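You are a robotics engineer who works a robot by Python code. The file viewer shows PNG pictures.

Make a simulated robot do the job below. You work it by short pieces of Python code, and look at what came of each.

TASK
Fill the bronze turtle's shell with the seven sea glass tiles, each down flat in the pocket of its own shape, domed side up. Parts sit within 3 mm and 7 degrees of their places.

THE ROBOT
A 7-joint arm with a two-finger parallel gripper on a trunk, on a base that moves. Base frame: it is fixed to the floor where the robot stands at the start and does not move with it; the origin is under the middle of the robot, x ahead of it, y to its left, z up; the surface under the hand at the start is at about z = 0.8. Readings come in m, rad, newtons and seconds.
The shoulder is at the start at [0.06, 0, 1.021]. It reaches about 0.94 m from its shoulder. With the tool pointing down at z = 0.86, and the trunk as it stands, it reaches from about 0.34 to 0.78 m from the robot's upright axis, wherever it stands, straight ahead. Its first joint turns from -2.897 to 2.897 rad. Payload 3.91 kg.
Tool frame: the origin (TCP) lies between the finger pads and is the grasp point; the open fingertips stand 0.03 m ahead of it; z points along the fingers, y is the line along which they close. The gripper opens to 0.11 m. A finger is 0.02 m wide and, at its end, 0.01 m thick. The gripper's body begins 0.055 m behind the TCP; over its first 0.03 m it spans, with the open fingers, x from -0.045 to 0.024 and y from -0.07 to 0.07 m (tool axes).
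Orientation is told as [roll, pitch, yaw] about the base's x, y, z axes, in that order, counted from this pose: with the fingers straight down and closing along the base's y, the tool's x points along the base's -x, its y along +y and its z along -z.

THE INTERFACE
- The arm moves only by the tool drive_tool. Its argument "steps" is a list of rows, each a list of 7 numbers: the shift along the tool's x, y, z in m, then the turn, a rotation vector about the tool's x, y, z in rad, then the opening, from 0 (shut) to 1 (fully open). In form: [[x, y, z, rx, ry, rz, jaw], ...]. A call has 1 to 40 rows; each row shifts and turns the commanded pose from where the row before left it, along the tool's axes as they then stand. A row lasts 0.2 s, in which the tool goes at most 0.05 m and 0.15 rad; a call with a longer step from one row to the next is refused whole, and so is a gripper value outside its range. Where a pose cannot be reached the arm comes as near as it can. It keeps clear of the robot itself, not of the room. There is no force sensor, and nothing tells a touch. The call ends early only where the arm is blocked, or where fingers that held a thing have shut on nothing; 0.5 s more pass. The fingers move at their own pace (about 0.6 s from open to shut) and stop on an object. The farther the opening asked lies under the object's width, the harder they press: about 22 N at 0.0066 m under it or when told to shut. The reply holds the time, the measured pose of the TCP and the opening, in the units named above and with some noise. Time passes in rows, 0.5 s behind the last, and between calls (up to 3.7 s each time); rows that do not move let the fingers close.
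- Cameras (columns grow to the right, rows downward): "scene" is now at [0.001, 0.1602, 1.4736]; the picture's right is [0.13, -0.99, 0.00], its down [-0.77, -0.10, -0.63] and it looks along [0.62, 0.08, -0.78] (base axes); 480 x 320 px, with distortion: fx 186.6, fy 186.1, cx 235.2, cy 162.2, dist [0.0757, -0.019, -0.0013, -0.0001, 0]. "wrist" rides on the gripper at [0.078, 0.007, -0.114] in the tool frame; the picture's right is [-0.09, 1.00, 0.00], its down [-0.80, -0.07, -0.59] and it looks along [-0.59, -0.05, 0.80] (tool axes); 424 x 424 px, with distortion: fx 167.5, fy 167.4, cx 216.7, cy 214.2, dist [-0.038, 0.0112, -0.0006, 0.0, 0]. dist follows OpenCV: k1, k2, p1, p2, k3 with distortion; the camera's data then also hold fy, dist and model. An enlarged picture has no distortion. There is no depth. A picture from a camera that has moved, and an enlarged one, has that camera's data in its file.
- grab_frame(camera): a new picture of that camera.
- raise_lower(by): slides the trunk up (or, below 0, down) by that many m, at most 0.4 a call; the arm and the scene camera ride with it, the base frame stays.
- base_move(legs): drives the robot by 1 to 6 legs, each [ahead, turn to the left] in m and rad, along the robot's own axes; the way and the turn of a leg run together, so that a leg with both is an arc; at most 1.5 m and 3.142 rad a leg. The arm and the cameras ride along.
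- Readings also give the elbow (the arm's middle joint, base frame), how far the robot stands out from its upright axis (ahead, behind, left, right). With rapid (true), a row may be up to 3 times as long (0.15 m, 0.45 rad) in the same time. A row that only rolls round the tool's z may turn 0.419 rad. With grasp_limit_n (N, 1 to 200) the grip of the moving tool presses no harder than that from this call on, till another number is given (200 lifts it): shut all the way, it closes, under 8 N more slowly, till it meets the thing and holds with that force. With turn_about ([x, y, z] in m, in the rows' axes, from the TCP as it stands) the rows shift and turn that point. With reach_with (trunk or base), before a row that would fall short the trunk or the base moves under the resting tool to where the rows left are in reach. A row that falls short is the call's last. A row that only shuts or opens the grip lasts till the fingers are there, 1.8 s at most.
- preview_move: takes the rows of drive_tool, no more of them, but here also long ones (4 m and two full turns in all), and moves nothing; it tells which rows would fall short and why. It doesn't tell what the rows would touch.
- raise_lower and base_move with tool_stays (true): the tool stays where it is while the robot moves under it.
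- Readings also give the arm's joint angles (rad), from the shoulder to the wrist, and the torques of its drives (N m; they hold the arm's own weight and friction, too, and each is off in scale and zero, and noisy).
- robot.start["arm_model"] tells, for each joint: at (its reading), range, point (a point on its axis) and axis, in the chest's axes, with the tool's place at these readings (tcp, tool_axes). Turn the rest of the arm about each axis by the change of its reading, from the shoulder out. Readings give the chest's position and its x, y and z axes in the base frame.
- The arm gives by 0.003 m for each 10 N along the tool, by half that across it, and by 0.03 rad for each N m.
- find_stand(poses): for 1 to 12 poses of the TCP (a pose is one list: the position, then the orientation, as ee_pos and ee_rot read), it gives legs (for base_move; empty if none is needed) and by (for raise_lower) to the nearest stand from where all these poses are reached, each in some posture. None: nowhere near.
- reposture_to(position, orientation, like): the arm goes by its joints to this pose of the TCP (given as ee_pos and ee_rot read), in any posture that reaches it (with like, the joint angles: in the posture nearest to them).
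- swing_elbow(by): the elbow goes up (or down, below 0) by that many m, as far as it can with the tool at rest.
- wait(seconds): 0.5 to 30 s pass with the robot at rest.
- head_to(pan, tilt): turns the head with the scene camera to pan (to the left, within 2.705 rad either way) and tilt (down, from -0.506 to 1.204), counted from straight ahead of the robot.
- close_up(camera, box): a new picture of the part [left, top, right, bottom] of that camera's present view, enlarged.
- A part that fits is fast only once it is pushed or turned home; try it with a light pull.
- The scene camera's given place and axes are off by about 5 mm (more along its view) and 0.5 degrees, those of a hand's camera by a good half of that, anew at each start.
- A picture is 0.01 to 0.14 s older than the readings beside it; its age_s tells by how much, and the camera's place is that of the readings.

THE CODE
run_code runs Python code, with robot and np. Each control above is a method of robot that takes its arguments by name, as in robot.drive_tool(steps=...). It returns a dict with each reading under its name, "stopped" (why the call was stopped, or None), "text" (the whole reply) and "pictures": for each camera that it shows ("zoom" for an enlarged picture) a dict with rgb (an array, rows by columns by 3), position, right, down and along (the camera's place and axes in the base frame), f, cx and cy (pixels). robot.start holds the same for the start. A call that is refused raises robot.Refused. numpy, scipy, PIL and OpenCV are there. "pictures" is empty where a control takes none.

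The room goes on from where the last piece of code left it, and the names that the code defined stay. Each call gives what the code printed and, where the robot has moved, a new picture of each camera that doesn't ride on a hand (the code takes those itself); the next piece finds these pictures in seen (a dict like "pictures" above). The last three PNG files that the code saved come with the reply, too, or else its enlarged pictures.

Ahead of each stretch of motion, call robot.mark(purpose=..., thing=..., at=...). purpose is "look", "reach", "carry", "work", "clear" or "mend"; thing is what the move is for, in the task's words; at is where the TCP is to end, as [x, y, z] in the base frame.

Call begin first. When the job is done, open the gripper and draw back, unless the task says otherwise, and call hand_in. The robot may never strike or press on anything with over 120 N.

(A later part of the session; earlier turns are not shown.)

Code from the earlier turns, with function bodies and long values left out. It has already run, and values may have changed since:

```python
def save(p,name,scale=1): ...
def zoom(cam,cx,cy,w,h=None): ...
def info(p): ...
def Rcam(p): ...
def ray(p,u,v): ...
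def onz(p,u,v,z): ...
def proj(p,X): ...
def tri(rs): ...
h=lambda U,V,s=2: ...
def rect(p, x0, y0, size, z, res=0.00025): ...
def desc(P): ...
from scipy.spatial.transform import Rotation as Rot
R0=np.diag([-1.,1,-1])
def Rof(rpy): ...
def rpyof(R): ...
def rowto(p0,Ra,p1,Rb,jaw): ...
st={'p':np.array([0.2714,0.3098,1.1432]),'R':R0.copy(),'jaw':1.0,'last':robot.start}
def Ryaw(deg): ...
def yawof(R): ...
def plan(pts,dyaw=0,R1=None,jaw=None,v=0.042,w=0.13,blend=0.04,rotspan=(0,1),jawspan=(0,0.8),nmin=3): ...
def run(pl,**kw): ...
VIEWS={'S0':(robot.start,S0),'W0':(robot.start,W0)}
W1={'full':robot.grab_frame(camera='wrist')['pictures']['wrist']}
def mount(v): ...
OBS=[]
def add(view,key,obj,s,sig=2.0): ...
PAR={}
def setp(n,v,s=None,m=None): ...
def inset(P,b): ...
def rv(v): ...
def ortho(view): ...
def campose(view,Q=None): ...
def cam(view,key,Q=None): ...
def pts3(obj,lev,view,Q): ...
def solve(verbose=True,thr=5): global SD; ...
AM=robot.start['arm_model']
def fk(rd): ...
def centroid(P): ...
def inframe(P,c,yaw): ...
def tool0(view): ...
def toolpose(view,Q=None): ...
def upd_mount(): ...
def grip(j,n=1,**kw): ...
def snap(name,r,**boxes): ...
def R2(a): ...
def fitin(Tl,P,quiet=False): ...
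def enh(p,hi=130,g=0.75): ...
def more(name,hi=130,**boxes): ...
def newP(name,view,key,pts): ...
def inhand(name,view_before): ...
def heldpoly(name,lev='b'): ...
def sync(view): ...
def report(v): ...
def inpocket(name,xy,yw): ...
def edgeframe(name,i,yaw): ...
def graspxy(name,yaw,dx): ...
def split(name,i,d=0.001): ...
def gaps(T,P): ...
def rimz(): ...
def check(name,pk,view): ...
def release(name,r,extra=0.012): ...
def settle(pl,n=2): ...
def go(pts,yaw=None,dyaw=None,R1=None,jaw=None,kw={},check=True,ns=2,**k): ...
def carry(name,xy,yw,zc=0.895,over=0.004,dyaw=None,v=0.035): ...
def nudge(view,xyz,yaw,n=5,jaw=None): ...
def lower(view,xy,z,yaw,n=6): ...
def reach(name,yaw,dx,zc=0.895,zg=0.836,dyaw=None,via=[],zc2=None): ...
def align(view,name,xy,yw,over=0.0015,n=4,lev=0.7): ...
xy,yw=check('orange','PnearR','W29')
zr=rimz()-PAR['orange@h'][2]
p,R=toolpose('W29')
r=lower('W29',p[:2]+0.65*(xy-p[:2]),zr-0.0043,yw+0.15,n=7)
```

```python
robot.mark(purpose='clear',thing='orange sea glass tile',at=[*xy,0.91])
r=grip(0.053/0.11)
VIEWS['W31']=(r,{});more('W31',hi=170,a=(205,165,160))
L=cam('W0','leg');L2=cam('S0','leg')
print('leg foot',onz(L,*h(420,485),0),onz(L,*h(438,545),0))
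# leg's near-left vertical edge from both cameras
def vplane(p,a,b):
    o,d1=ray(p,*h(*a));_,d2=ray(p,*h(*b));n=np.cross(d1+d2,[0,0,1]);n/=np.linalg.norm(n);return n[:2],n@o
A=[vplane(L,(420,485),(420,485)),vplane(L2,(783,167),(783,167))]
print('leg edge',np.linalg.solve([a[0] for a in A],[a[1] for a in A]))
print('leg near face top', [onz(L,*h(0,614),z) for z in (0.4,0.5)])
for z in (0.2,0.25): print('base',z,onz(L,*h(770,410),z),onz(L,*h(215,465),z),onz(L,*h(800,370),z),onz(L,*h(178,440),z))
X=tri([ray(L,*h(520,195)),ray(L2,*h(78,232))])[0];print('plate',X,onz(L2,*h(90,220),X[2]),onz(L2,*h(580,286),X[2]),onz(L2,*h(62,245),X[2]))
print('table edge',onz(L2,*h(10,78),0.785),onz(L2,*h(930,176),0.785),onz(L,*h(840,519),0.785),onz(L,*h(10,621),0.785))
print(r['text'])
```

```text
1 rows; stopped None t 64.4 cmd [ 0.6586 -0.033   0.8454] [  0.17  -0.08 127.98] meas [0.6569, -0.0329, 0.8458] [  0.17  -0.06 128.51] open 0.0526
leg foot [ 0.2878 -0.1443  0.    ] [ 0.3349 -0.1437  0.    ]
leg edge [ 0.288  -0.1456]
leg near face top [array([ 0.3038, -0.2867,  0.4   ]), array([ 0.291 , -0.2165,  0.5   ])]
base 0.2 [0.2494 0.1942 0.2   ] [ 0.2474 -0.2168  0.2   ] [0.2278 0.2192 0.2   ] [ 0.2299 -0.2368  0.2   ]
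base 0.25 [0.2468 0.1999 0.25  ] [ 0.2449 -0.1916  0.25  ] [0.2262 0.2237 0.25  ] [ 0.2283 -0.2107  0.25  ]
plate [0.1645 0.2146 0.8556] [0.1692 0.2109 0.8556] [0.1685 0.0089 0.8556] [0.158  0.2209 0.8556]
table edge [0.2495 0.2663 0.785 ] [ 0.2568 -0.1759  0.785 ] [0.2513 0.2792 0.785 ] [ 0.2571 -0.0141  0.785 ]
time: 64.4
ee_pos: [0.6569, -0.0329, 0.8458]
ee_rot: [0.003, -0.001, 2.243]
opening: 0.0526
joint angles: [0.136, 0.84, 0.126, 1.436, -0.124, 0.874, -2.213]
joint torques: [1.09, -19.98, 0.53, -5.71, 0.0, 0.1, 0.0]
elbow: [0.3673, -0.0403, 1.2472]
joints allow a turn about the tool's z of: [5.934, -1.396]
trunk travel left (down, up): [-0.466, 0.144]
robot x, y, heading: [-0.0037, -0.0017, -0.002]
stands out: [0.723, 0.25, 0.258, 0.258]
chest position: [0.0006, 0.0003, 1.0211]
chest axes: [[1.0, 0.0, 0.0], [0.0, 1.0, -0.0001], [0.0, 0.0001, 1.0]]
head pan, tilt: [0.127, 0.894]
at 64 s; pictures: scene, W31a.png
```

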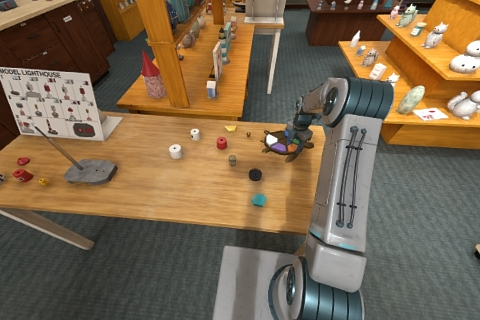

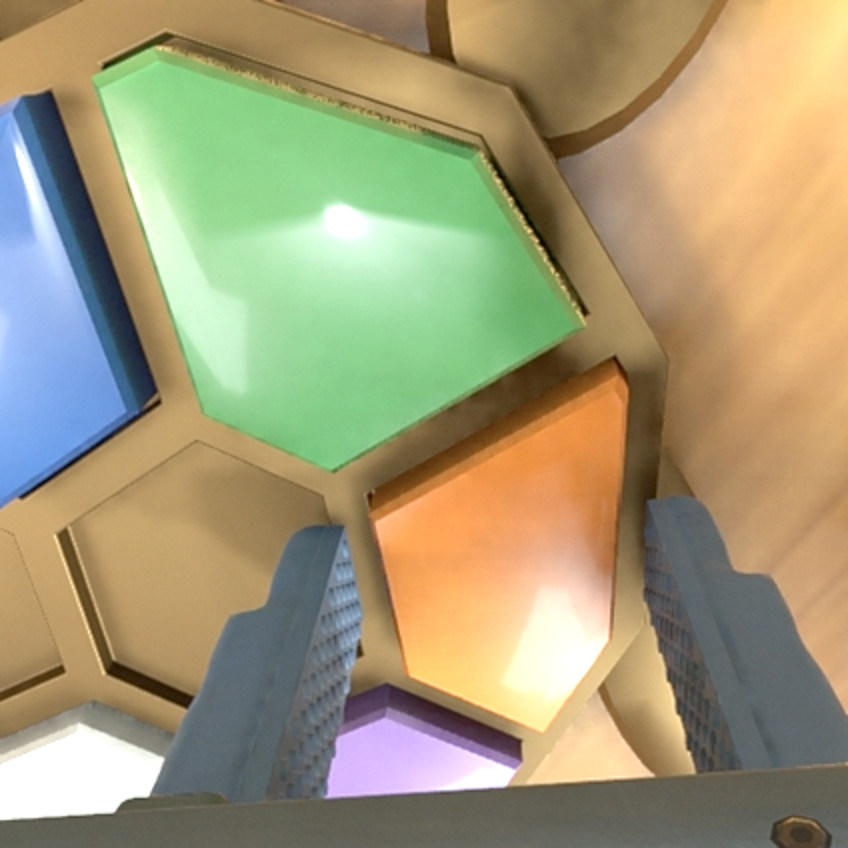

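```python
upd_mount();p,R=toolpose('W31');st['R']=Rof(np.radians([0.2,-0.07,128.3]));st['p']=(st['p']+2*p)/3
robot.mark(purpose='reach',thing='yellow sea glass tile',at=[0.774,0.277,0.836])
r=go([[*st['p'][:2],0.91],[0.728,0.215,0.91]],yaw=102,jaw=0.07/0.11,rotspan=(0.15,0.95),jawspan=(0.25,0.9),blend=0.04,v=0.04,ns=1)
VIEWS['W32']=(r,{});upd_mount()
uv=proj(dict(W1['full'],position=campose('W32')[0],right=campose('W32')[1][:,0],down=campose('W32')[1][:,1],along=campose('W32')[1][:,2]),[0.775,0.285,0.81])[0];print(uv)
more('W32',hi=255,y=(uv[0],uv[1],75))
```

```text
12 rows; stopped None t 67.2 cmd [0.728 0.215 0.91 ] [  0.   0. 102.] meas [0.726, 0.2166, 0.9105] [ -0.34   0.   102.04] open 0.0704
Traceback (most recent call last):
  File "code60", line 5, in <module>
    VIEWS['W32']=(r,{});upd_mount()
                        ~~~~~~~~~^^
  File "code16", line 12, in upd_mount
    ms=[mount(v) for v in VIEWS if v[0]=='W']
        ~~~~~^^^
  File "code13", line 4, in mount
    rd,D=VIEWS[v];p=next(iter(D.values()));Rt=Rof(rd['ee_rot'])
                    ~~~~^^^^^^^^^^^^^^^^^^
StopIteration
at 67 s; pictures: scene
```

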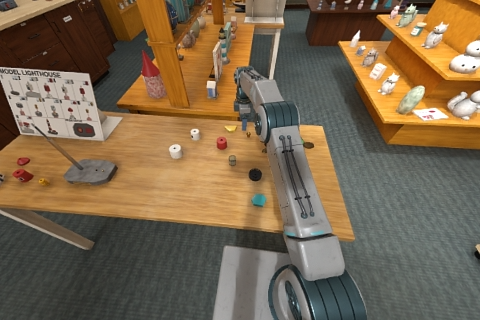

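```python
wf=robot.grab_frame(camera='wrist')['pictures']['wrist'];uv=proj(wf,[0.775,0.285,0.81])[0];print(uv)
save(wf,'wf.png',1)
more('W32',hi=255,y=(uv[0],uv[1],75))
```

```text
[180.2912 204.8818]
at 67 s; pictures: wf.png, W32y.png
```

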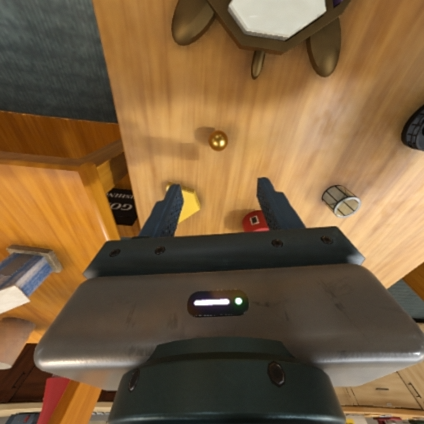

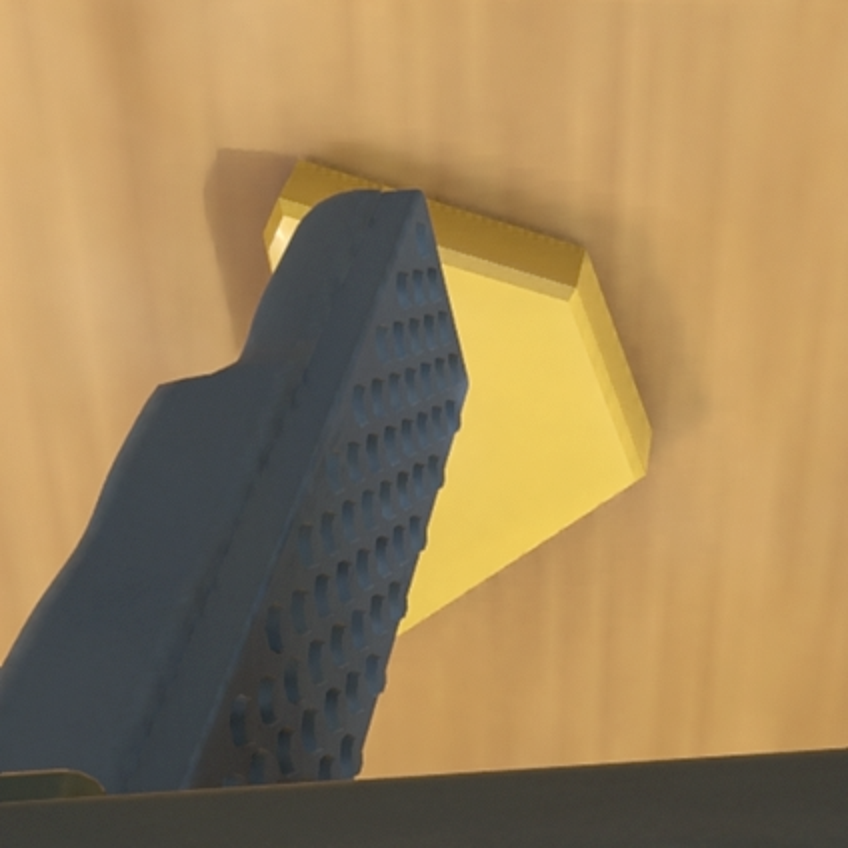

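```python
OBS[:]=[o for o in OBS if not(o[2]=='yellow' and o[3]==4 and o[4]=='t')]
split('yellow',4,0.007)
add('W32','y','yellow','3b 586 247;3m 578 287;3t 568 302;2b 653 433;2m 647 473;4b 300 157;4m 279 197;5m 263 237')
solve(False,thr=7);print(desc(PAR['yellow']));edgeframe('yellow',2,102);fitin(PAR['yellow']-centroid(PAR['yellow']),PAR['PfarL'])
robot.mark(purpose='reach',thing='yellow sea glass tile',at=[0.774,0.277,0.836])
r=robot.base_move(legs=[[0.039,-0.095]],tool_stays=True);print(r['text'])
```

```text
rms px 1.16
c=[0.7775 0.284 ] L=[12.7 47.2 30.2 38.3  6.5 55.4] ang=[139.  94. 113. 123.  99. 151.] dir=[ 139. -136.  -69.  -13.   69.   97.]
yellow yaw 110.8 [0.7746 0.2852] [[22.3, -24.7], [33.5, -18.8], [14.7, 24.5], [-15.4, 24.5], [-36.5, -7.5], [-31.6, -11.8]]
fit rms 0.47 (next 6.39) shift 4 xy [0.7464 0.0388] yaw 13.92 clear 0.93 [[0.8, 2.0], [0.7, 0.7], [1.0, 1.1], [1.1, 0.9], [0.6, 1.3], [1.1, -0.1]]
time: 69.3
ee_pos: [0.7249, 0.2141, 0.9111]
ee_rot: [-0.001, 0.0, 1.775]
opening: 0.0704
joint angles: [-0.407, 0.935, 0.059, 1.031, -0.052, 1.173, -1.41]
joint torques: [0.48, -22.27, 0.38, -7.77, 0.09, 0.1, -0.01]
elbow: [0.4083, 0.0963, 1.2162]
trunk travel left (down, up): [-0.466, 0.144]
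robot x, y, heading: [0.0377, -0.0047, -0.097]
stands out: [0.724, 0.253, 0.333, 0.258]
chest position: [0.0379, -0.0022, 1.0215]
chest axes: [[0.9954, -0.0963, -0.0001], [0.0963, 0.9954, -0.0002], [0.0001, 0.0002, 1.0]]
head pan, tilt: [0.127, 0.894]
at 69 s; pictures: scene
```

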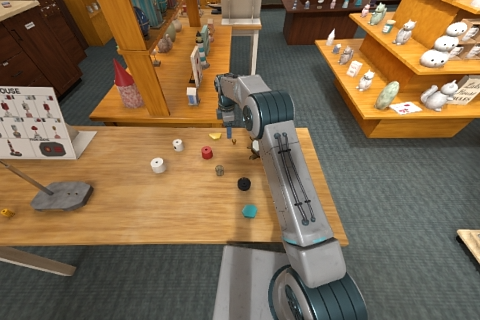

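```python
def fk(rd):
    q=np.array(rd['joint angles'])-AM['at'];R=np.eye(3);t=np.zeros(3)
    for a,pt,dq in zip(AM['axis'],AM['point'],q):
        Rj=rv(np.array(a)*dq);pt=np.array(pt);t=t+R@(pt-Rj@pt);R=R@Rj
    U,_,Vt=np.linalg.svd(np.array(rd['chest axes']).T);C=U@Vt
    return np.array(rd['chest position'])+C@(t+R@AM['tcp']),np.degrees(rpyof(C@R@np.array(AM['tool_axes']).T))
print(fk(r))
st['p']=(fk(r)[0]+r['ee_pos'])/2;st['R']=Rof(r['ee_rot'])
g,wd=graspxy('yellow',103.8,-8)
ph=np.radians(16);LEAN=rv(-np.radians(2.0)*np.array([-np.sin(ph),np.cos(ph),0]));Rg=LEAN@Ryaw(103.8)
tg=np.array([*g,0.8358-0.028])-Rg[:,2]*0.028;print(tg)
r=go([[tg[0]-0.001,tg[1],0.885],tg],dyaw=0,R1=Rg,jaw=(wd+0.024)/0.11,rotspan=(0,0.6),blend=0.03,v=0.022)
if r:
    VIEWS['W33']=(r,{});more('W33',hi=255,f=(220,190,125));print(r['joint angles'],fk(r),r['chest position'])
```

```text
(array([0.7262, 0.2133, 0.9122]), array([ -0.208 ,   0.0036, 101.7367]))
yellow grasp [0.7737 0.2768] width 44.14913308421558
[0.7728 0.2765 0.8358]
11 rows; stopped None t 71.6 cmd [0.7728 0.2765 0.8358] [ -2.    -0.08 103.8 ] meas [0.7745, 0.2786, 0.8365] [ -1.95   0.   103.93] open 0.0674
[-0.483, 1.316, 0.066, 0.478, -0.073, 1.316, -1.395] (array([0.7733, 0.2771, 0.8354]), array([ -1.8933,   0.0961, 103.9553])) [0.0378, -0.0023, 1.0215]
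at 72 s; pictures: scene, W33f.png
```

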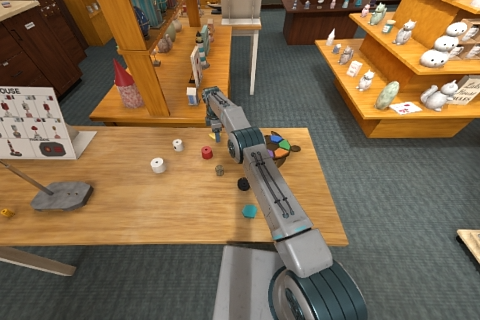

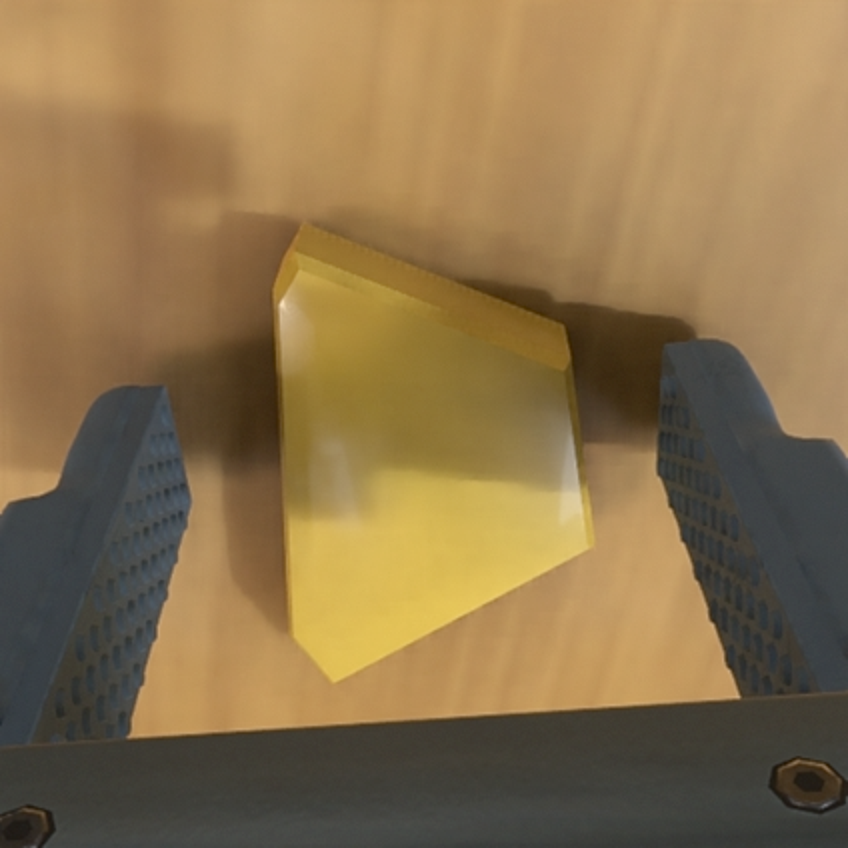

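```python
add('W33','f','yellow','4b 303 222;4m 295 250;4t 300 269;5m 273 290;5t 281 302;3b 564 325;3m 572 358;3t 564 370;2m 594 545;1t 335 683;0m 287 632;0t 295 638')
r=grip(0)
VIEWS['W34']=(r,{});more('W34',hi=255,f=(220,190,125))
```

```text
1 rows; stopped None t 72.6 cmd [0.7728 0.2765 0.8358] [ -2.    -0.08 103.8 ] meas [0.7742, 0.2785, 0.8362] [ -2.01   0.   103.88] open 0.0432
at 73 s; pictures: scene, W34f.png
```

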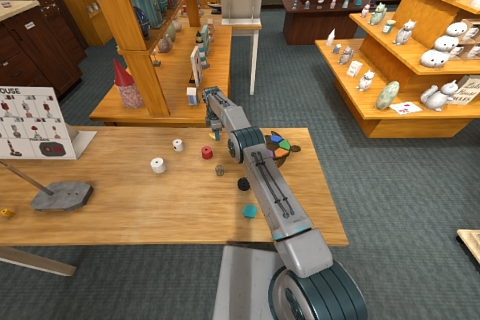

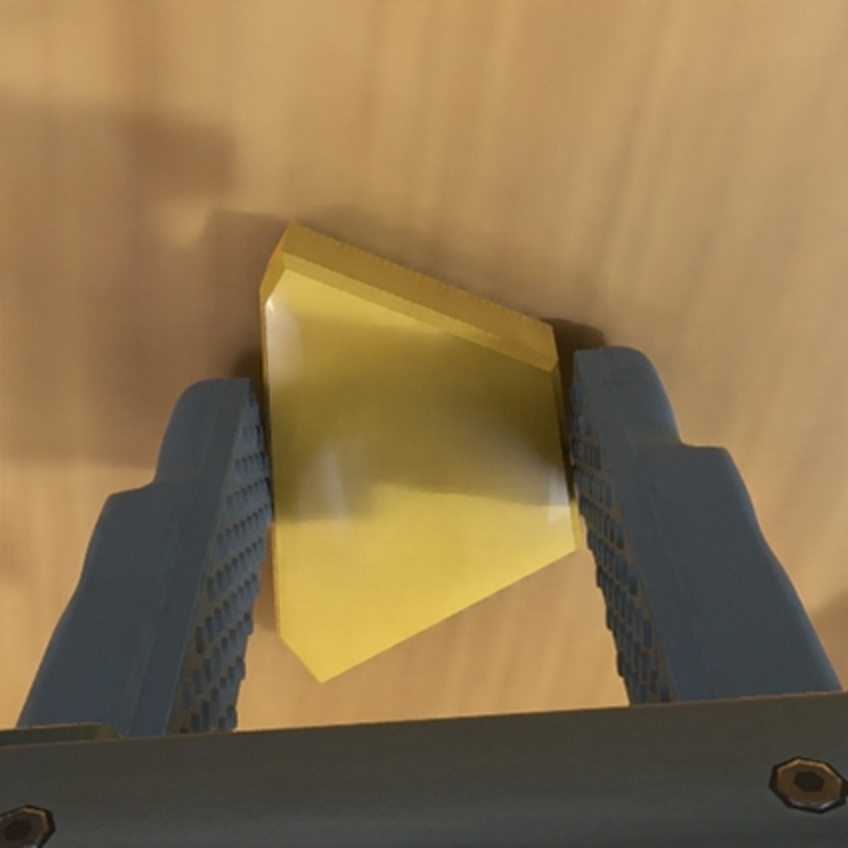

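```python
upd_mount();solve(False,thr=7);p,R=toolpose('W34');Rh=R@R0.T;y0=yawof(R)
Lv=rv([0,0,-np.radians(y0)])@Rh;tl=Rot.from_matrix(Lv.T).as_rotvec()
c=Rh.T@(np.array([*PAR['yellow'].mean(0),PAR['zt'][0]])-p)
setp('yellow@h',[*c,tl[0],tl[1],-np.radians(y0)],[.003,.003,.0006,.015,.015,.1])
add('W34','f','yellow@h','4b 292 221;4m 282 251;4t 287 270;5m 260 290;5t 268 302;3b 552 326;3m 558 360;3t 550 372;2m 580 546;1t 321 684;0m 273 632;0t 281 638')
solve(False,thr=7);p,R=report('W34');print(PAR['yellow@h'],tl)
HP=heldpoly('yellow')@Lv.T;print(HP[:,2])
xy,yw,_=fitin(HP[:,:2],PAR['PfarL'])
zr=rimz()-HP[:,2].mean()
st['p']=(st['p']+2*p)/3
robot.mark(purpose='carry',thing='yellow sea glass tile',at=[*xy,zr-0.0034])
r=go([[st['p'][0]-0.003,st['p'][1],0.905],[*xy,0.905],[*xy,zr+0.004]],dyaw=yw-y0,rotspan=(0.1,0.85),blend=0.03,v=0.03)
if r:
    VIEWS['W35']=(r,{});more('W35',hi=170,a=(240,165,160))
```

```text
rms px 1.15
rms px 1.15
W34 pose [0.7736 0.278  0.8362] [ -1.9484  -0.064  103.9013] e [ 0.  0. -0. -0. -0. -0.] fk [0.7735 0.2775 0.8368] read [0.7742, 0.2785, 0.8362]
[ 0.0047 -0.0055 -0.0353  0.0287  0.0006 -1.8248] [0.034  0.0011 0.    ]
[-0.0349 -0.035  -0.0352 -0.0352 -0.035  -0.035 ]
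fit rms 0.28 (next 6.62) shift 4 xy [0.7459 0.0309] yaw 118.64 clear 0.81 [[1.1, 0.9], [0.4, 0.9], [0.9, 1.0], [0.8, 0.8], [0.5, 1.1], [1.1, 0.3]]
16 rows; stopped None t 76.0 cmd [0.7459 0.0309 0.854 ] [ -2.    -0.08 118.54] meas [0.7456, 0.0303, 0.8519] [ -2.01  -0.11 118.6 ] open 0.0432
at 76 s; pictures: scene, W35a.png
```

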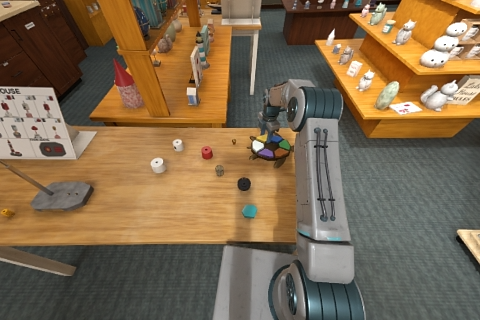

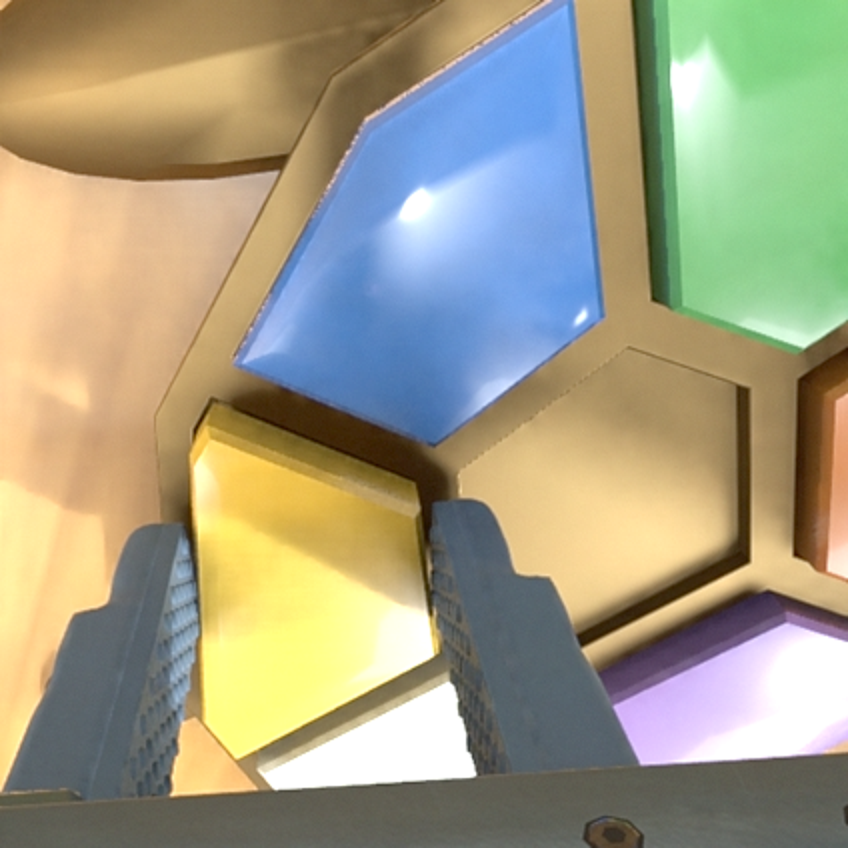

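```python
add('W35','a','Pcentre','5r 629 347;4r 751 387;3r 751 563;0r 458 470');add('W35','a','Phead','0r 650 301');add('W35','a','PnearR','1r 793 555;0r 797 379')
add('W35','a','PfarL','2r 211 396');add('W35','a','PnearL','5r 765 590')
add('W35','a','yellow@h','4b 216 401;4m 209 424;3b 416 483;2m 438 653;1t 236 761;0m 199 720')
def check2(view):
    solve(False,thr=7);p,R=report(view);y0=yawof(R);Lv=rv([0,0,-np.radians(y0)])@R@R0.T;HP=heldpoly('yellow')@Lv.T
    xy,yw,_=fitin(HP[:,:2],PAR['PfarL']);print('over rim',HP[:,2]+p[2]-rimz(),'offset',(p[:2]-xy)*1000,y0-yw);return xy,yw,rimz()-HP[:,2].mean()
xy,yw,zr=check2('W35')
more('W35',hi=150,b=(218,180,80))
VIEWS['S35']=(r,{});more('S35',hi=230,t=(271,147,52))
```

```text
rms px 1.15
W35 pose [0.7454 0.0297 0.853 ] [ -2.0137  -0.0986 118.5781] e [ 0.0003 -0.0003 -0.0001  0.     -0.0001  0.0002] fk [0.7452 0.0292 0.8538] read [0.7456, 0.0303, 0.8519]
fit rms 0.27 (next 6.61) shift 4 xy [0.7458 0.0308] yaw 118.74 clear 0.81 [[1.1, 0.8], [0.4, 1.0], [0.9, 1.0], [0.7, 0.8], [0.6, 1.1], [1.1, 0.3]]
over rim [0.0032 0.0032 0.0029 0.0028 0.003  0.0031] offset [-0.3532 -1.1722] -0.1570101463135103
at 76 s; pictures: W35b.png, S35t.png
```

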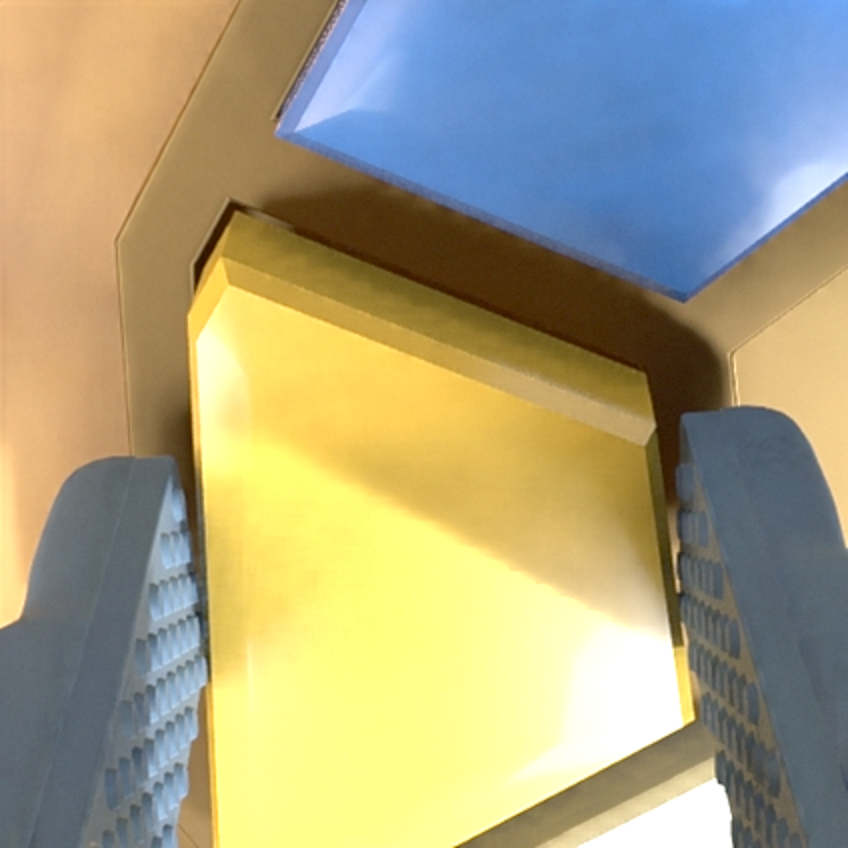

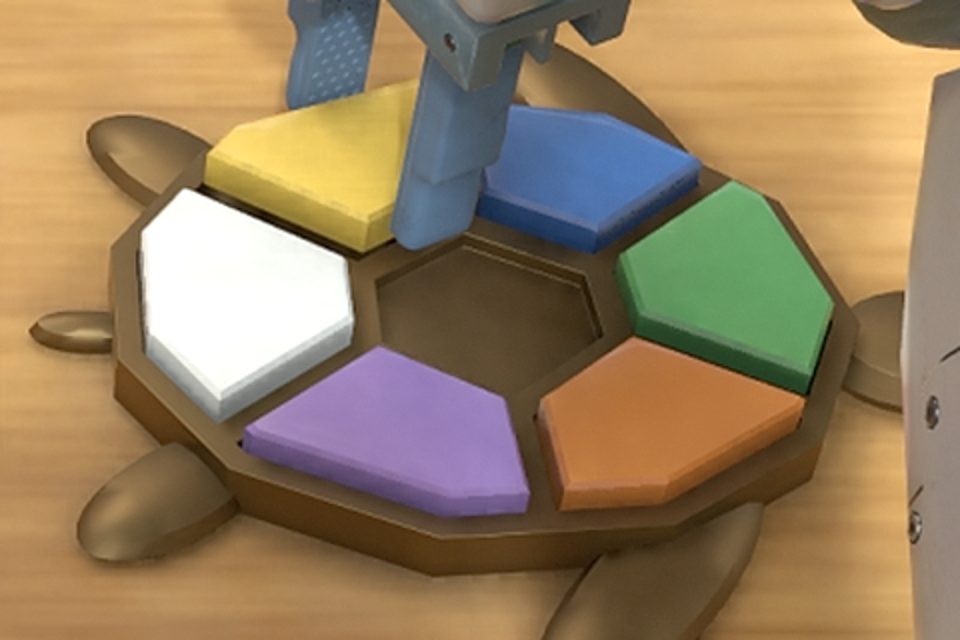

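```python
add('W35','b','PfarL','2r 229 198;3r 192 264');add('W35','b','Pcentre','0r 731 355');add('W35','b','yellow@h','4b 238 210;4m 223 256;4t 230 285;5m 187 316;3b 646 372;3m 656 427;3t 643 446;2m 694 717')
xy,yw,zr=check2('W35');p,R=toolpose('W35');print('seat',zr-0.0034)
r=lower('W35',p[:2]+0.65*(xy-p[:2]),zr-0.0047,yawof(R),n=7);print(r['joint torques'],VIEWS['W35'][0]['joint torques'],fk(r))
VIEWS['W36']=(r,{});more('W36',hi=170,a=(240,165,160))
```

```text
rms px 1.16
W35 pose [0.7455 0.0297 0.853 ] [ -2.013   -0.0979 118.5798] e [ 0.0004 -0.0003 -0.     -0.     -0.0001  0.0002] fk [0.7452 0.0292 0.8538] read [0.7456, 0.0303, 0.8519]
fit rms 0.24 (next 6.57) shift 4 xy [0.7457 0.0309] yaw 118.57 clear 0.77 [[1.1, 0.8], [0.4, 1.0], [0.8, 0.9], [0.7, 0.7], [0.9, 0.9], [0.8, 0.2]]
over rim [0.0033 0.0032 0.0029 0.003  0.0033 0.0033] offset [-0.1767 -1.2558] 0.007655309587065062
seat 0.8464620566912893
8 rows; stopped None t 77.6 cmd [0.746  0.0317 0.8461] [ -2.    -0.08 118.54] meas [0.7462, 0.0306, 0.8479] [ -1.78  -0.23 118.54] open 0.0432
[-1.06, -21.39, 1.31, -7.46, 0.26, -0.79, 0.08] [0.27, -22.83, 0.68, -7.24, 0.07, 0.01, 0.06] (array([0.7457, 0.0308, 0.8479]), array([ -1.7915,  -0.0912, 118.5901]))
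at 78 s; pictures: scene, W36a.png
```

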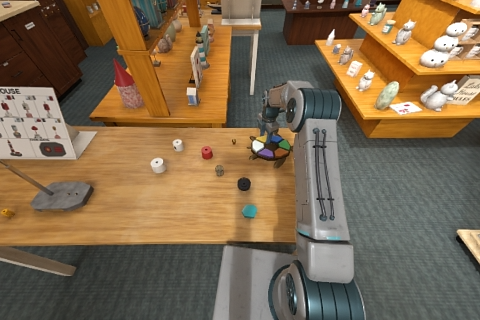

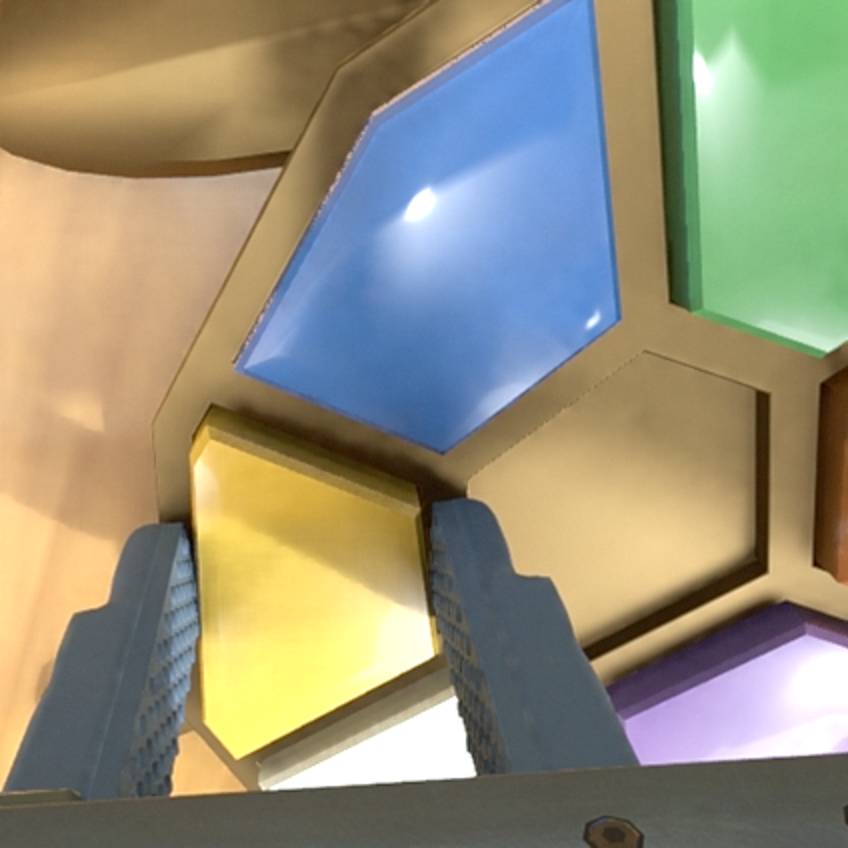

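```python
add('W36','a','Pcentre','5r 644 350;4r 771 392;3r 768 573;0r 466 479');add('W36','a','Phead','0r 668 302');add('W36','a','PnearR','1r 812 565;0r 819 385');add('W36','a','PfarL','2r 210 403');add('W36','a','PnearL','5r 783 601')
xy,yw,zr=check2('W36')
robot.mark(purpose='clear',thing='yellow sea glass tile',at=[*xy,0.9])
r=grip(0.054/0.11)
VIEWS['W37']=(r,{});more('W37',hi=170,a=(240,165,160))
VIEWS['S37']=(r,{});more('S37',hi=230,t=(271,147,52))
```

```text
rms px 1.16
W36 pose [0.746  0.0309 0.8472] [ -1.7449  -0.103  118.5398] e [ 0.0002 -0.0004 -0.0004  0.     -0.0001  0.0002] fk [0.7457 0.0308 0.8479] read [0.7462, 0.0306, 0.8479]
fit rms 0.24 (next 6.57) shift 4 xy [0.7458 0.031 ] yaw 118.60 clear 0.77 [[1.1, 0.8], [0.4, 1.0], [0.8, 0.9], [0.6, 0.7], [0.9, 0.9], [0.8, 0.2]]
over rim [-0.0027 -0.0028 -0.0029 -0.0028 -0.0027 -0.0027] offset [ 0.1581 -0.1044] -0.06278556096995658
1 rows; stopped None t 78.2 cmd [0.746  0.0317 0.8461] [ -2.    -0.08 118.54] meas [0.7462, 0.0321, 0.8476] [ -1.83   0.23 118.54] open 0.0543
at 78 s; pictures: scene, W37a.png, S37t.png
```

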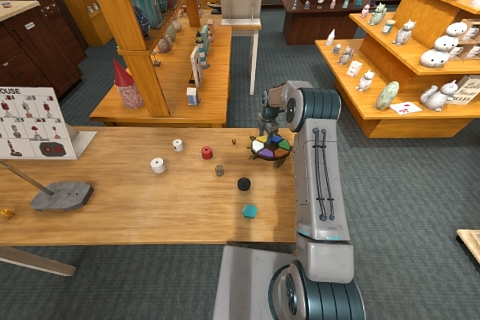

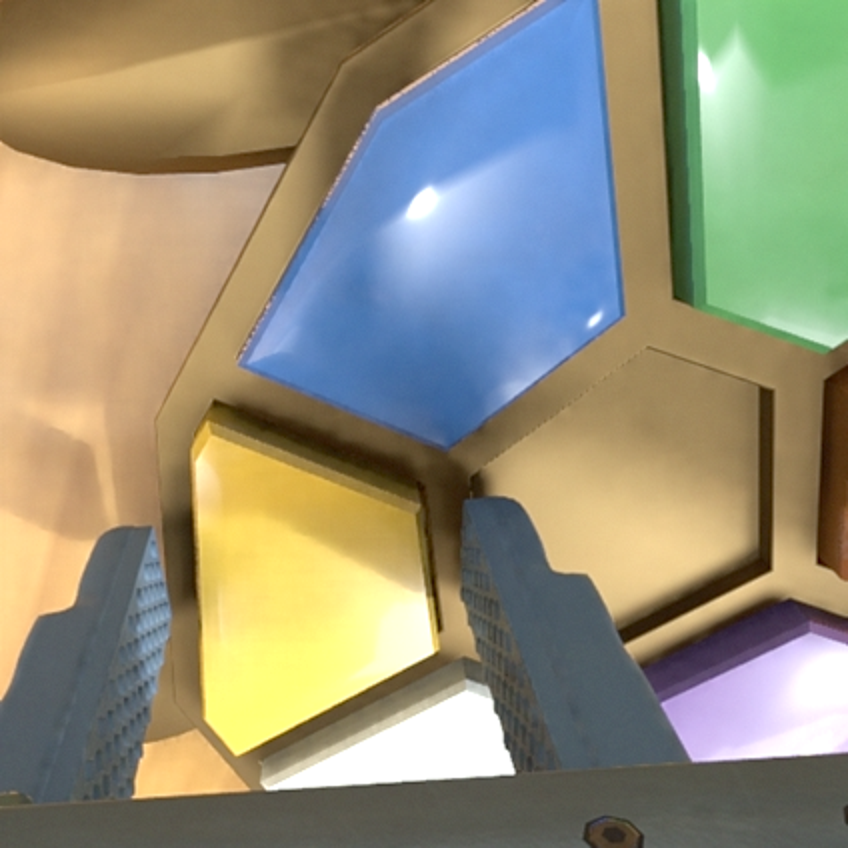

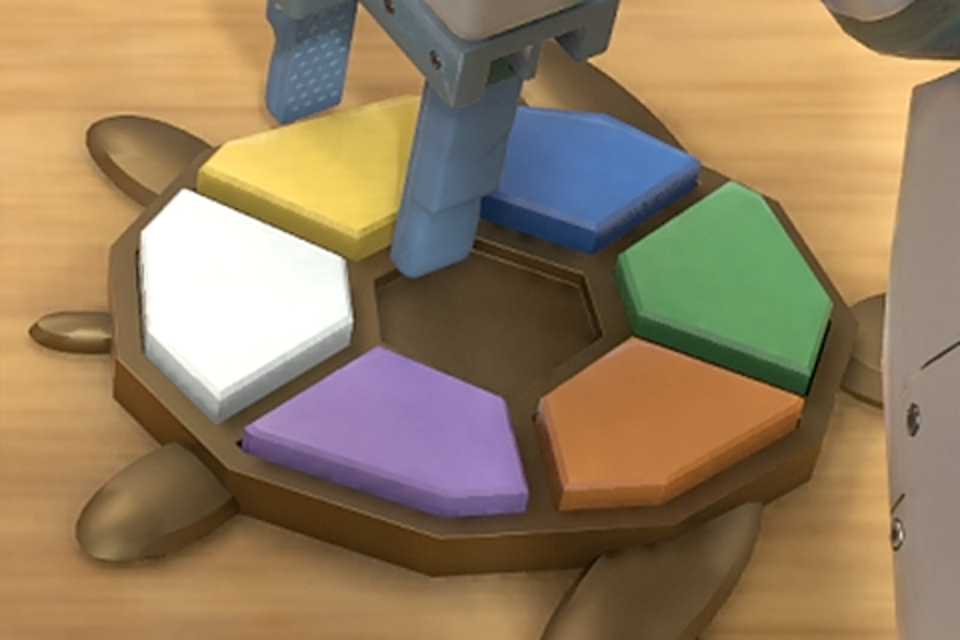

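```python
C=PAR['Pcentre']
for i,(pk,a,b) in enumerate([('PfarL',1,0),('Ptail',5,4),('PnearL',0,5),('PnearR',1,0),('Phead',1,0),('PfarR',1,0)]):
    e=C[(i+1)%6]-C[i];e/=np.linalg.norm(e);n=np.array([e[1],-e[0]]);print(pk,((PAR[pk][[a,b]]-C[i])@n*1000).round(1))
print(desc(PAR['teal']));edgeframe('teal',3,157);edgeframe('teal',0,157)
upd_mount();p,R=toolpose('W37');st['p']=(st['p']+2*p)/3;st['R']=Rot.from_matrix([st['R'],R]).mean().as_matrix()
r=reach('teal',155.7,0,zc=0.9,zg=0.8395)
if r:
    VIEWS['W38']=(r,{});more('W38',hi=220,f=(220,190,125));print(r['joint angles'],fk(r),r['chest position'])
```

```text
PfarL [7.6 8. ]
Ptail [7.4 7.7]
PnearL [7.5 7.8]
PnearR [7.7 7.6]
Phead [7.5 7.6]
PfarR [7.7 7.9]
c=[0.3631 0.1153] L=[30.2 21.8 36.2 32.6 22.9 34.2] ang=[117. 126. 122. 109. 126. 120.] dir=[ 154. -151.  -93.  -23.   32.   92.]
teal yaw 157.3 [0.3628 0.1149] [[-15.2, -24.6], [15.0, -26.1], [28.5, -9.1], [16.6, 25.1], [-16.1, 25.1], [-29.4, 6.5]]
teal yaw 154.5 [0.3628 0.1149] [[-14.0, -25.4], [16.3, -25.4], [28.9, -7.7], [15.3, 25.9], [-17.3, 24.3], [-29.7, 5.1]]
teal grasp [0.3628 0.115 ] width 51.01298529020196
17 rows; stopped None t 81.7 cmd [0.3628 0.115  0.8395] [  0.    0.  155.7] meas [0.3629, 0.1129, 0.8382] [ -0.06  -0.06 155.67] open 0.0751
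[-0.265, 0.337, 0.278, 2.532, -0.305, 0.297, -1.991] (array([0.3631, 0.1125, 0.8393]), array([ -0.1328,  -0.1029, 155.5553])) [0.0377, -0.0023, 1.0216]
at 82 s; pictures: scene, W38f.png
```

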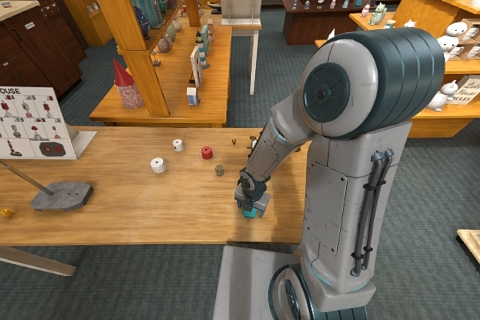

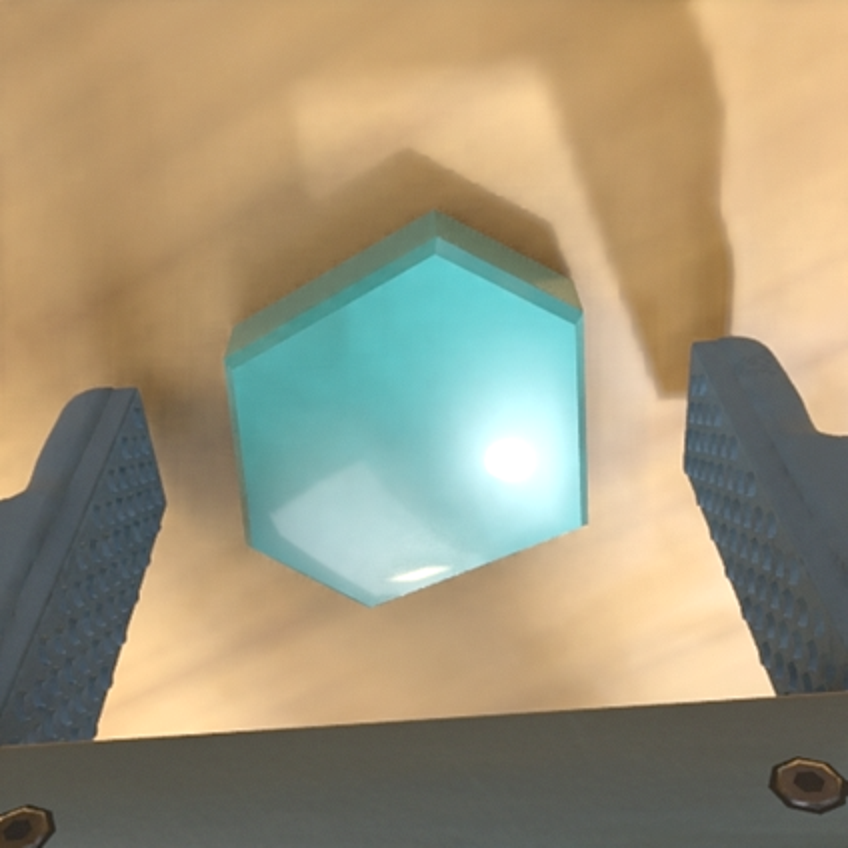

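```python
add('W38','f','teal','5b 434 210;5m 437 237;5t 436 254;0b 234 327;0m 225 360;0t 234 370;1m 246 541;1t 254 547;2t 370 607;3m 588 524;3t 581 526;4b 572 280;4m 583 312;4t 575 324')
solve(False,thr=7);p,R=report('W38');tip=p[2]-PAR['fing'][2]-PAR['zt'][0];print('tip',tip);print(inframe(PAR['teal'],p[:2],yawof(R)).round(1))
fitin(inframe(PAR['teal'],p[:2],yawof(R))/1000,PAR['Pcentre'])
if 0.007<tip<0.0088:
    r=grip(0);VIEWS['W39']=(r,{});more('W39',hi=220,f=(220,190,125))
```

```text
resid ('W0', 'a', 'purple', 't') 0 [-7.   0.2]
rms px 1.17
W38 pose [0.3631 0.1134 0.839 ] [ -0.114   -0.0852 155.6546] e [-0.0001  0.0002  0.0003  0.      0.      0.0001] fk [0.3631 0.1125 0.8393] read [0.3629, 0.1129, 0.8382]
tip 0.008169009500984425
[[-13.9 -25.1]
 [ 16.1 -27.1]
 [ 29.7  -9.8]
 [ 16.9  24.2]
 [-16.5  23.1]
 [-28.1   4.6]]
fit rms 0.07 (next 1.39) shift 0 xy [0.6986 0.0014] yaw 129.00 clear 1.06 [[1.1, 1.0], [1.2, 1.0], [1.1, 1.0], [1.0, 1.0], [1.1, 1.2], [0.9, 1.1]]
1 rows; stopped None t 82.7 cmd [0.3628 0.115  0.8395] [  0.    0.  155.7] meas [0.3632, 0.113, 0.8379] [  0.06  -0.06 155.67] open 0.0498
at 83 s; pictures: scene, W39f.png
```

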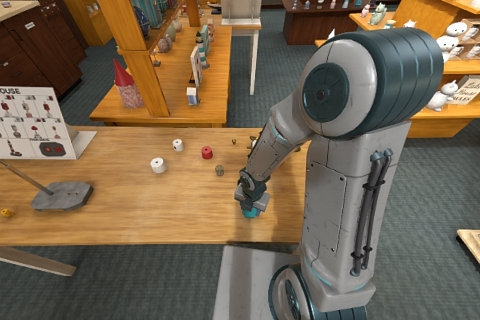

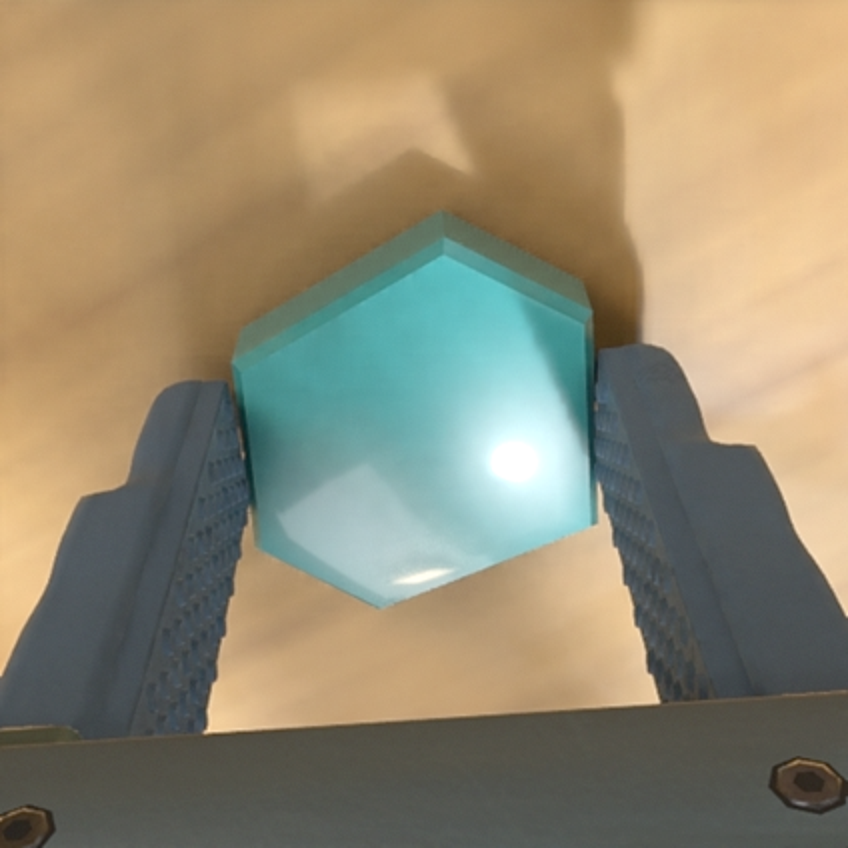

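```python
upd_mount();inhand('teal','W38')
add('W39','f','teal@h','5b 442 210;5m 446 237;5t 445 254;0b 242 327;0m 232 361;0t 242 371;1m 255 543;2t 381 609;3m 597 523;3t 590 526;4b 581 280;4m 593 312;4t 584 324')
solve(False,thr=7.5);p,R=report('W39');print(PAR['teal@h'])
xy,yw,_=fitin(heldpoly('teal')[:,:2],PAR['Pcentre'])
st['p']=(st['p']+2*p)/3
r=carry('teal',xy,yw,zc=0.9,over=0.006,v=0.033)
if r:
    VIEWS['W40']=(r,{});more('W40',hi=170,a=(218,160,170),b=(218,180,85))
```

```text
rms px 1.16
W39 pose [0.3634 0.1133 0.8383] [  0.0075  -0.0792 155.748 ] e [ 0.  0.  0.  0. -0.  0.] fk [0.363  0.1128 0.8388] read [0.3632, 0.113, 0.8379]
[ 0.0007 -0.0004 -0.0381  0.0001  0.0018 -2.7136]
fit rms 0.09 (next 1.39) shift 0 xy [0.6996 0.0022] yaw 128.80 clear 1.04 [[1.1, 1.0], [1.3, 1.0], [0.9, 1.0], [1.0, 1.0], [1.1, 1.2], [0.9, 1.0]]
18 rows; stopped None t 86.4 cmd [0.6996 0.0022 0.8591] [  0.    0.  128.8] meas [0.698, 0.0008, 0.8594] [ -0.17  -0.17 129.03] open 0.0498
at 86 s; pictures: scene, W40a.png, W40b.png
```

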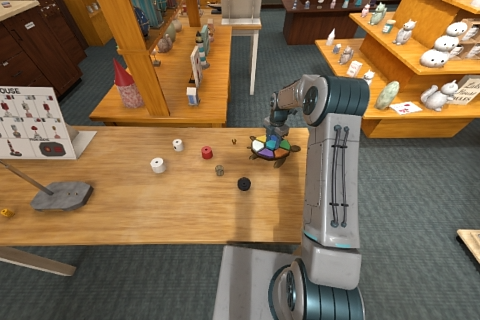

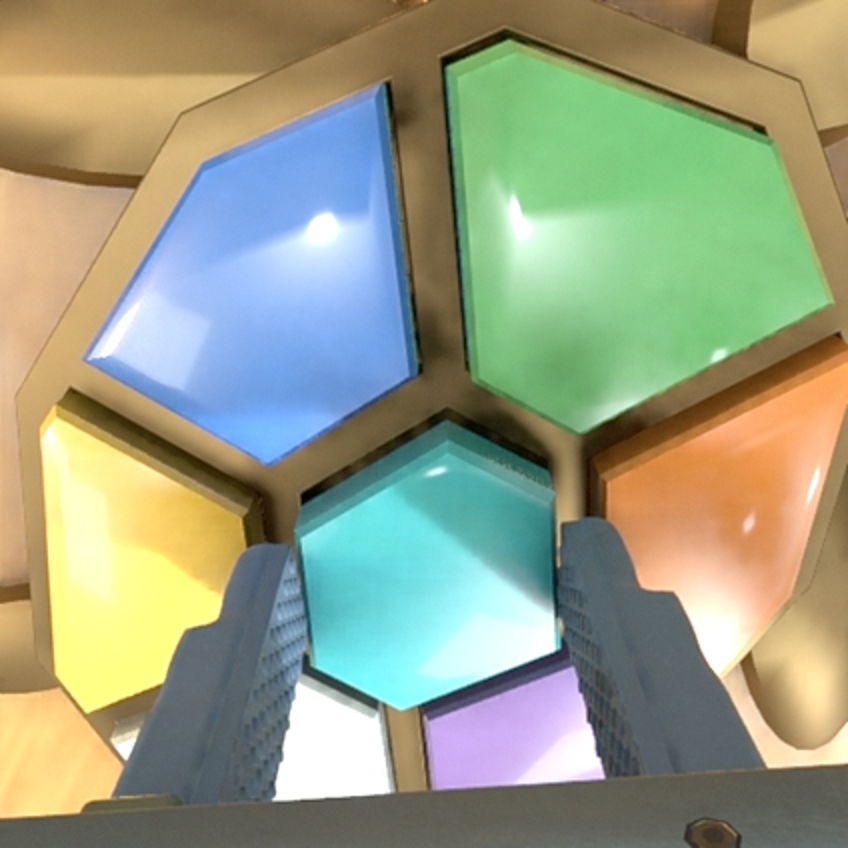

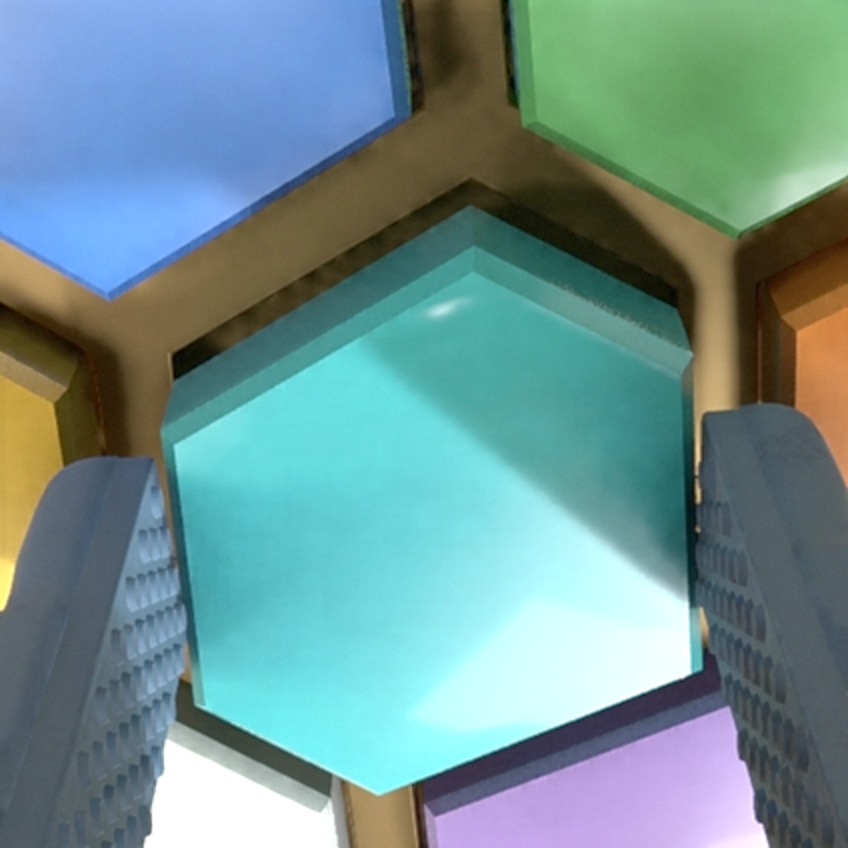

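```python
add('W40','b','Pcentre','5r 471 177;0r 170 354;4r 676 289');add('W40','b','PfarR','1r 425 106');add('W40','b','Phead','0r 507 102');add('W40','b','PnearR','0r 757 286');add('W40','b','PfarL','1r 94 353')
add('W40','a','Phead','5r 440 57;4r 504 27');add('W40','a','PfarL','2r 69 387')
add('W40','b','teal@h','5b 470 205;5m 475 245;5t 474 271;0b 175 379;0m 161 428;0t 175 443;1m 194 699;2t 380 795;3m 702 668;4b 676 308;4m 693 355;4t 682 374')
xy,yw=check('teal','Pcentre','W40');print(r['joint torques'])
```

```text
resid ('W0', 'a', 'purple', 't') 0 [-7.   0.2]
rms px 1.16
fit rms 0.11 (next 1.40) shift 0 xy [0.6995 0.0023] yaw 128.72 clear 1.00 [[1.0, 0.9], [1.2, 0.9], [0.9, 1.0], [0.9, 1.0], [1.0, 1.2], [0.9, 0.9]]
W40 pose [0.6996 0.0014 0.859 ] [ -0.1895  -0.2843 129.0291] e [ 0.0005  0.0006 -0.0003  0.0001 -0.0001  0.0001] fk [0.6995 0.0006 0.8596] read [0.698, 0.0008, 0.8594]
bottom over rim [0.0061 0.0062 0.0061 0.006  0.0059 0.006 ] offset mm [ 0.1028 -0.8739] yaw 0.3104054024411198 held [ 0.0006 -0.0004 -0.0378 -0.0004  0.003  -2.7125]
[0.61, -21.22, 1.15, -6.72, 0.08, -0.02, -0.01]
at 86 s; pictures: none, as the robot has not moved
```

```python
p,R=toolpose('W40');zr=rimz()-PAR['teal@h'][2]
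r=lower('W40',p[:2]+0.65*(xy-p[:2]),zr+0.0016,yawof(R),n=6);print(r['joint torques'],fk(r))
VIEWS['W41']=(r,{});more('W41',hi=170,a=(218,160,170),b=(218,180,85))
VIEWS['S41']=(r,{});more('S41',hi=230,t=(271,147,52))
```

```text
7 rows; stopped None t 87.9 cmd [0.6996 0.0028 0.8546] [  0.    0.  128.8] meas [0.6996, 0.0036, 0.8545] [ -0.17  -0.52 128.97] open 0.0498
[0.62, -19.67, 1.23, -7.24, 0.05, -0.53, 0.01] (array([0.6985, 0.0036, 0.8554]), array([ -0.2057,  -0.3493, 129.0371]))
at 88 s; pictures: scene, W41a.png, W41b.png, S41t.png
```

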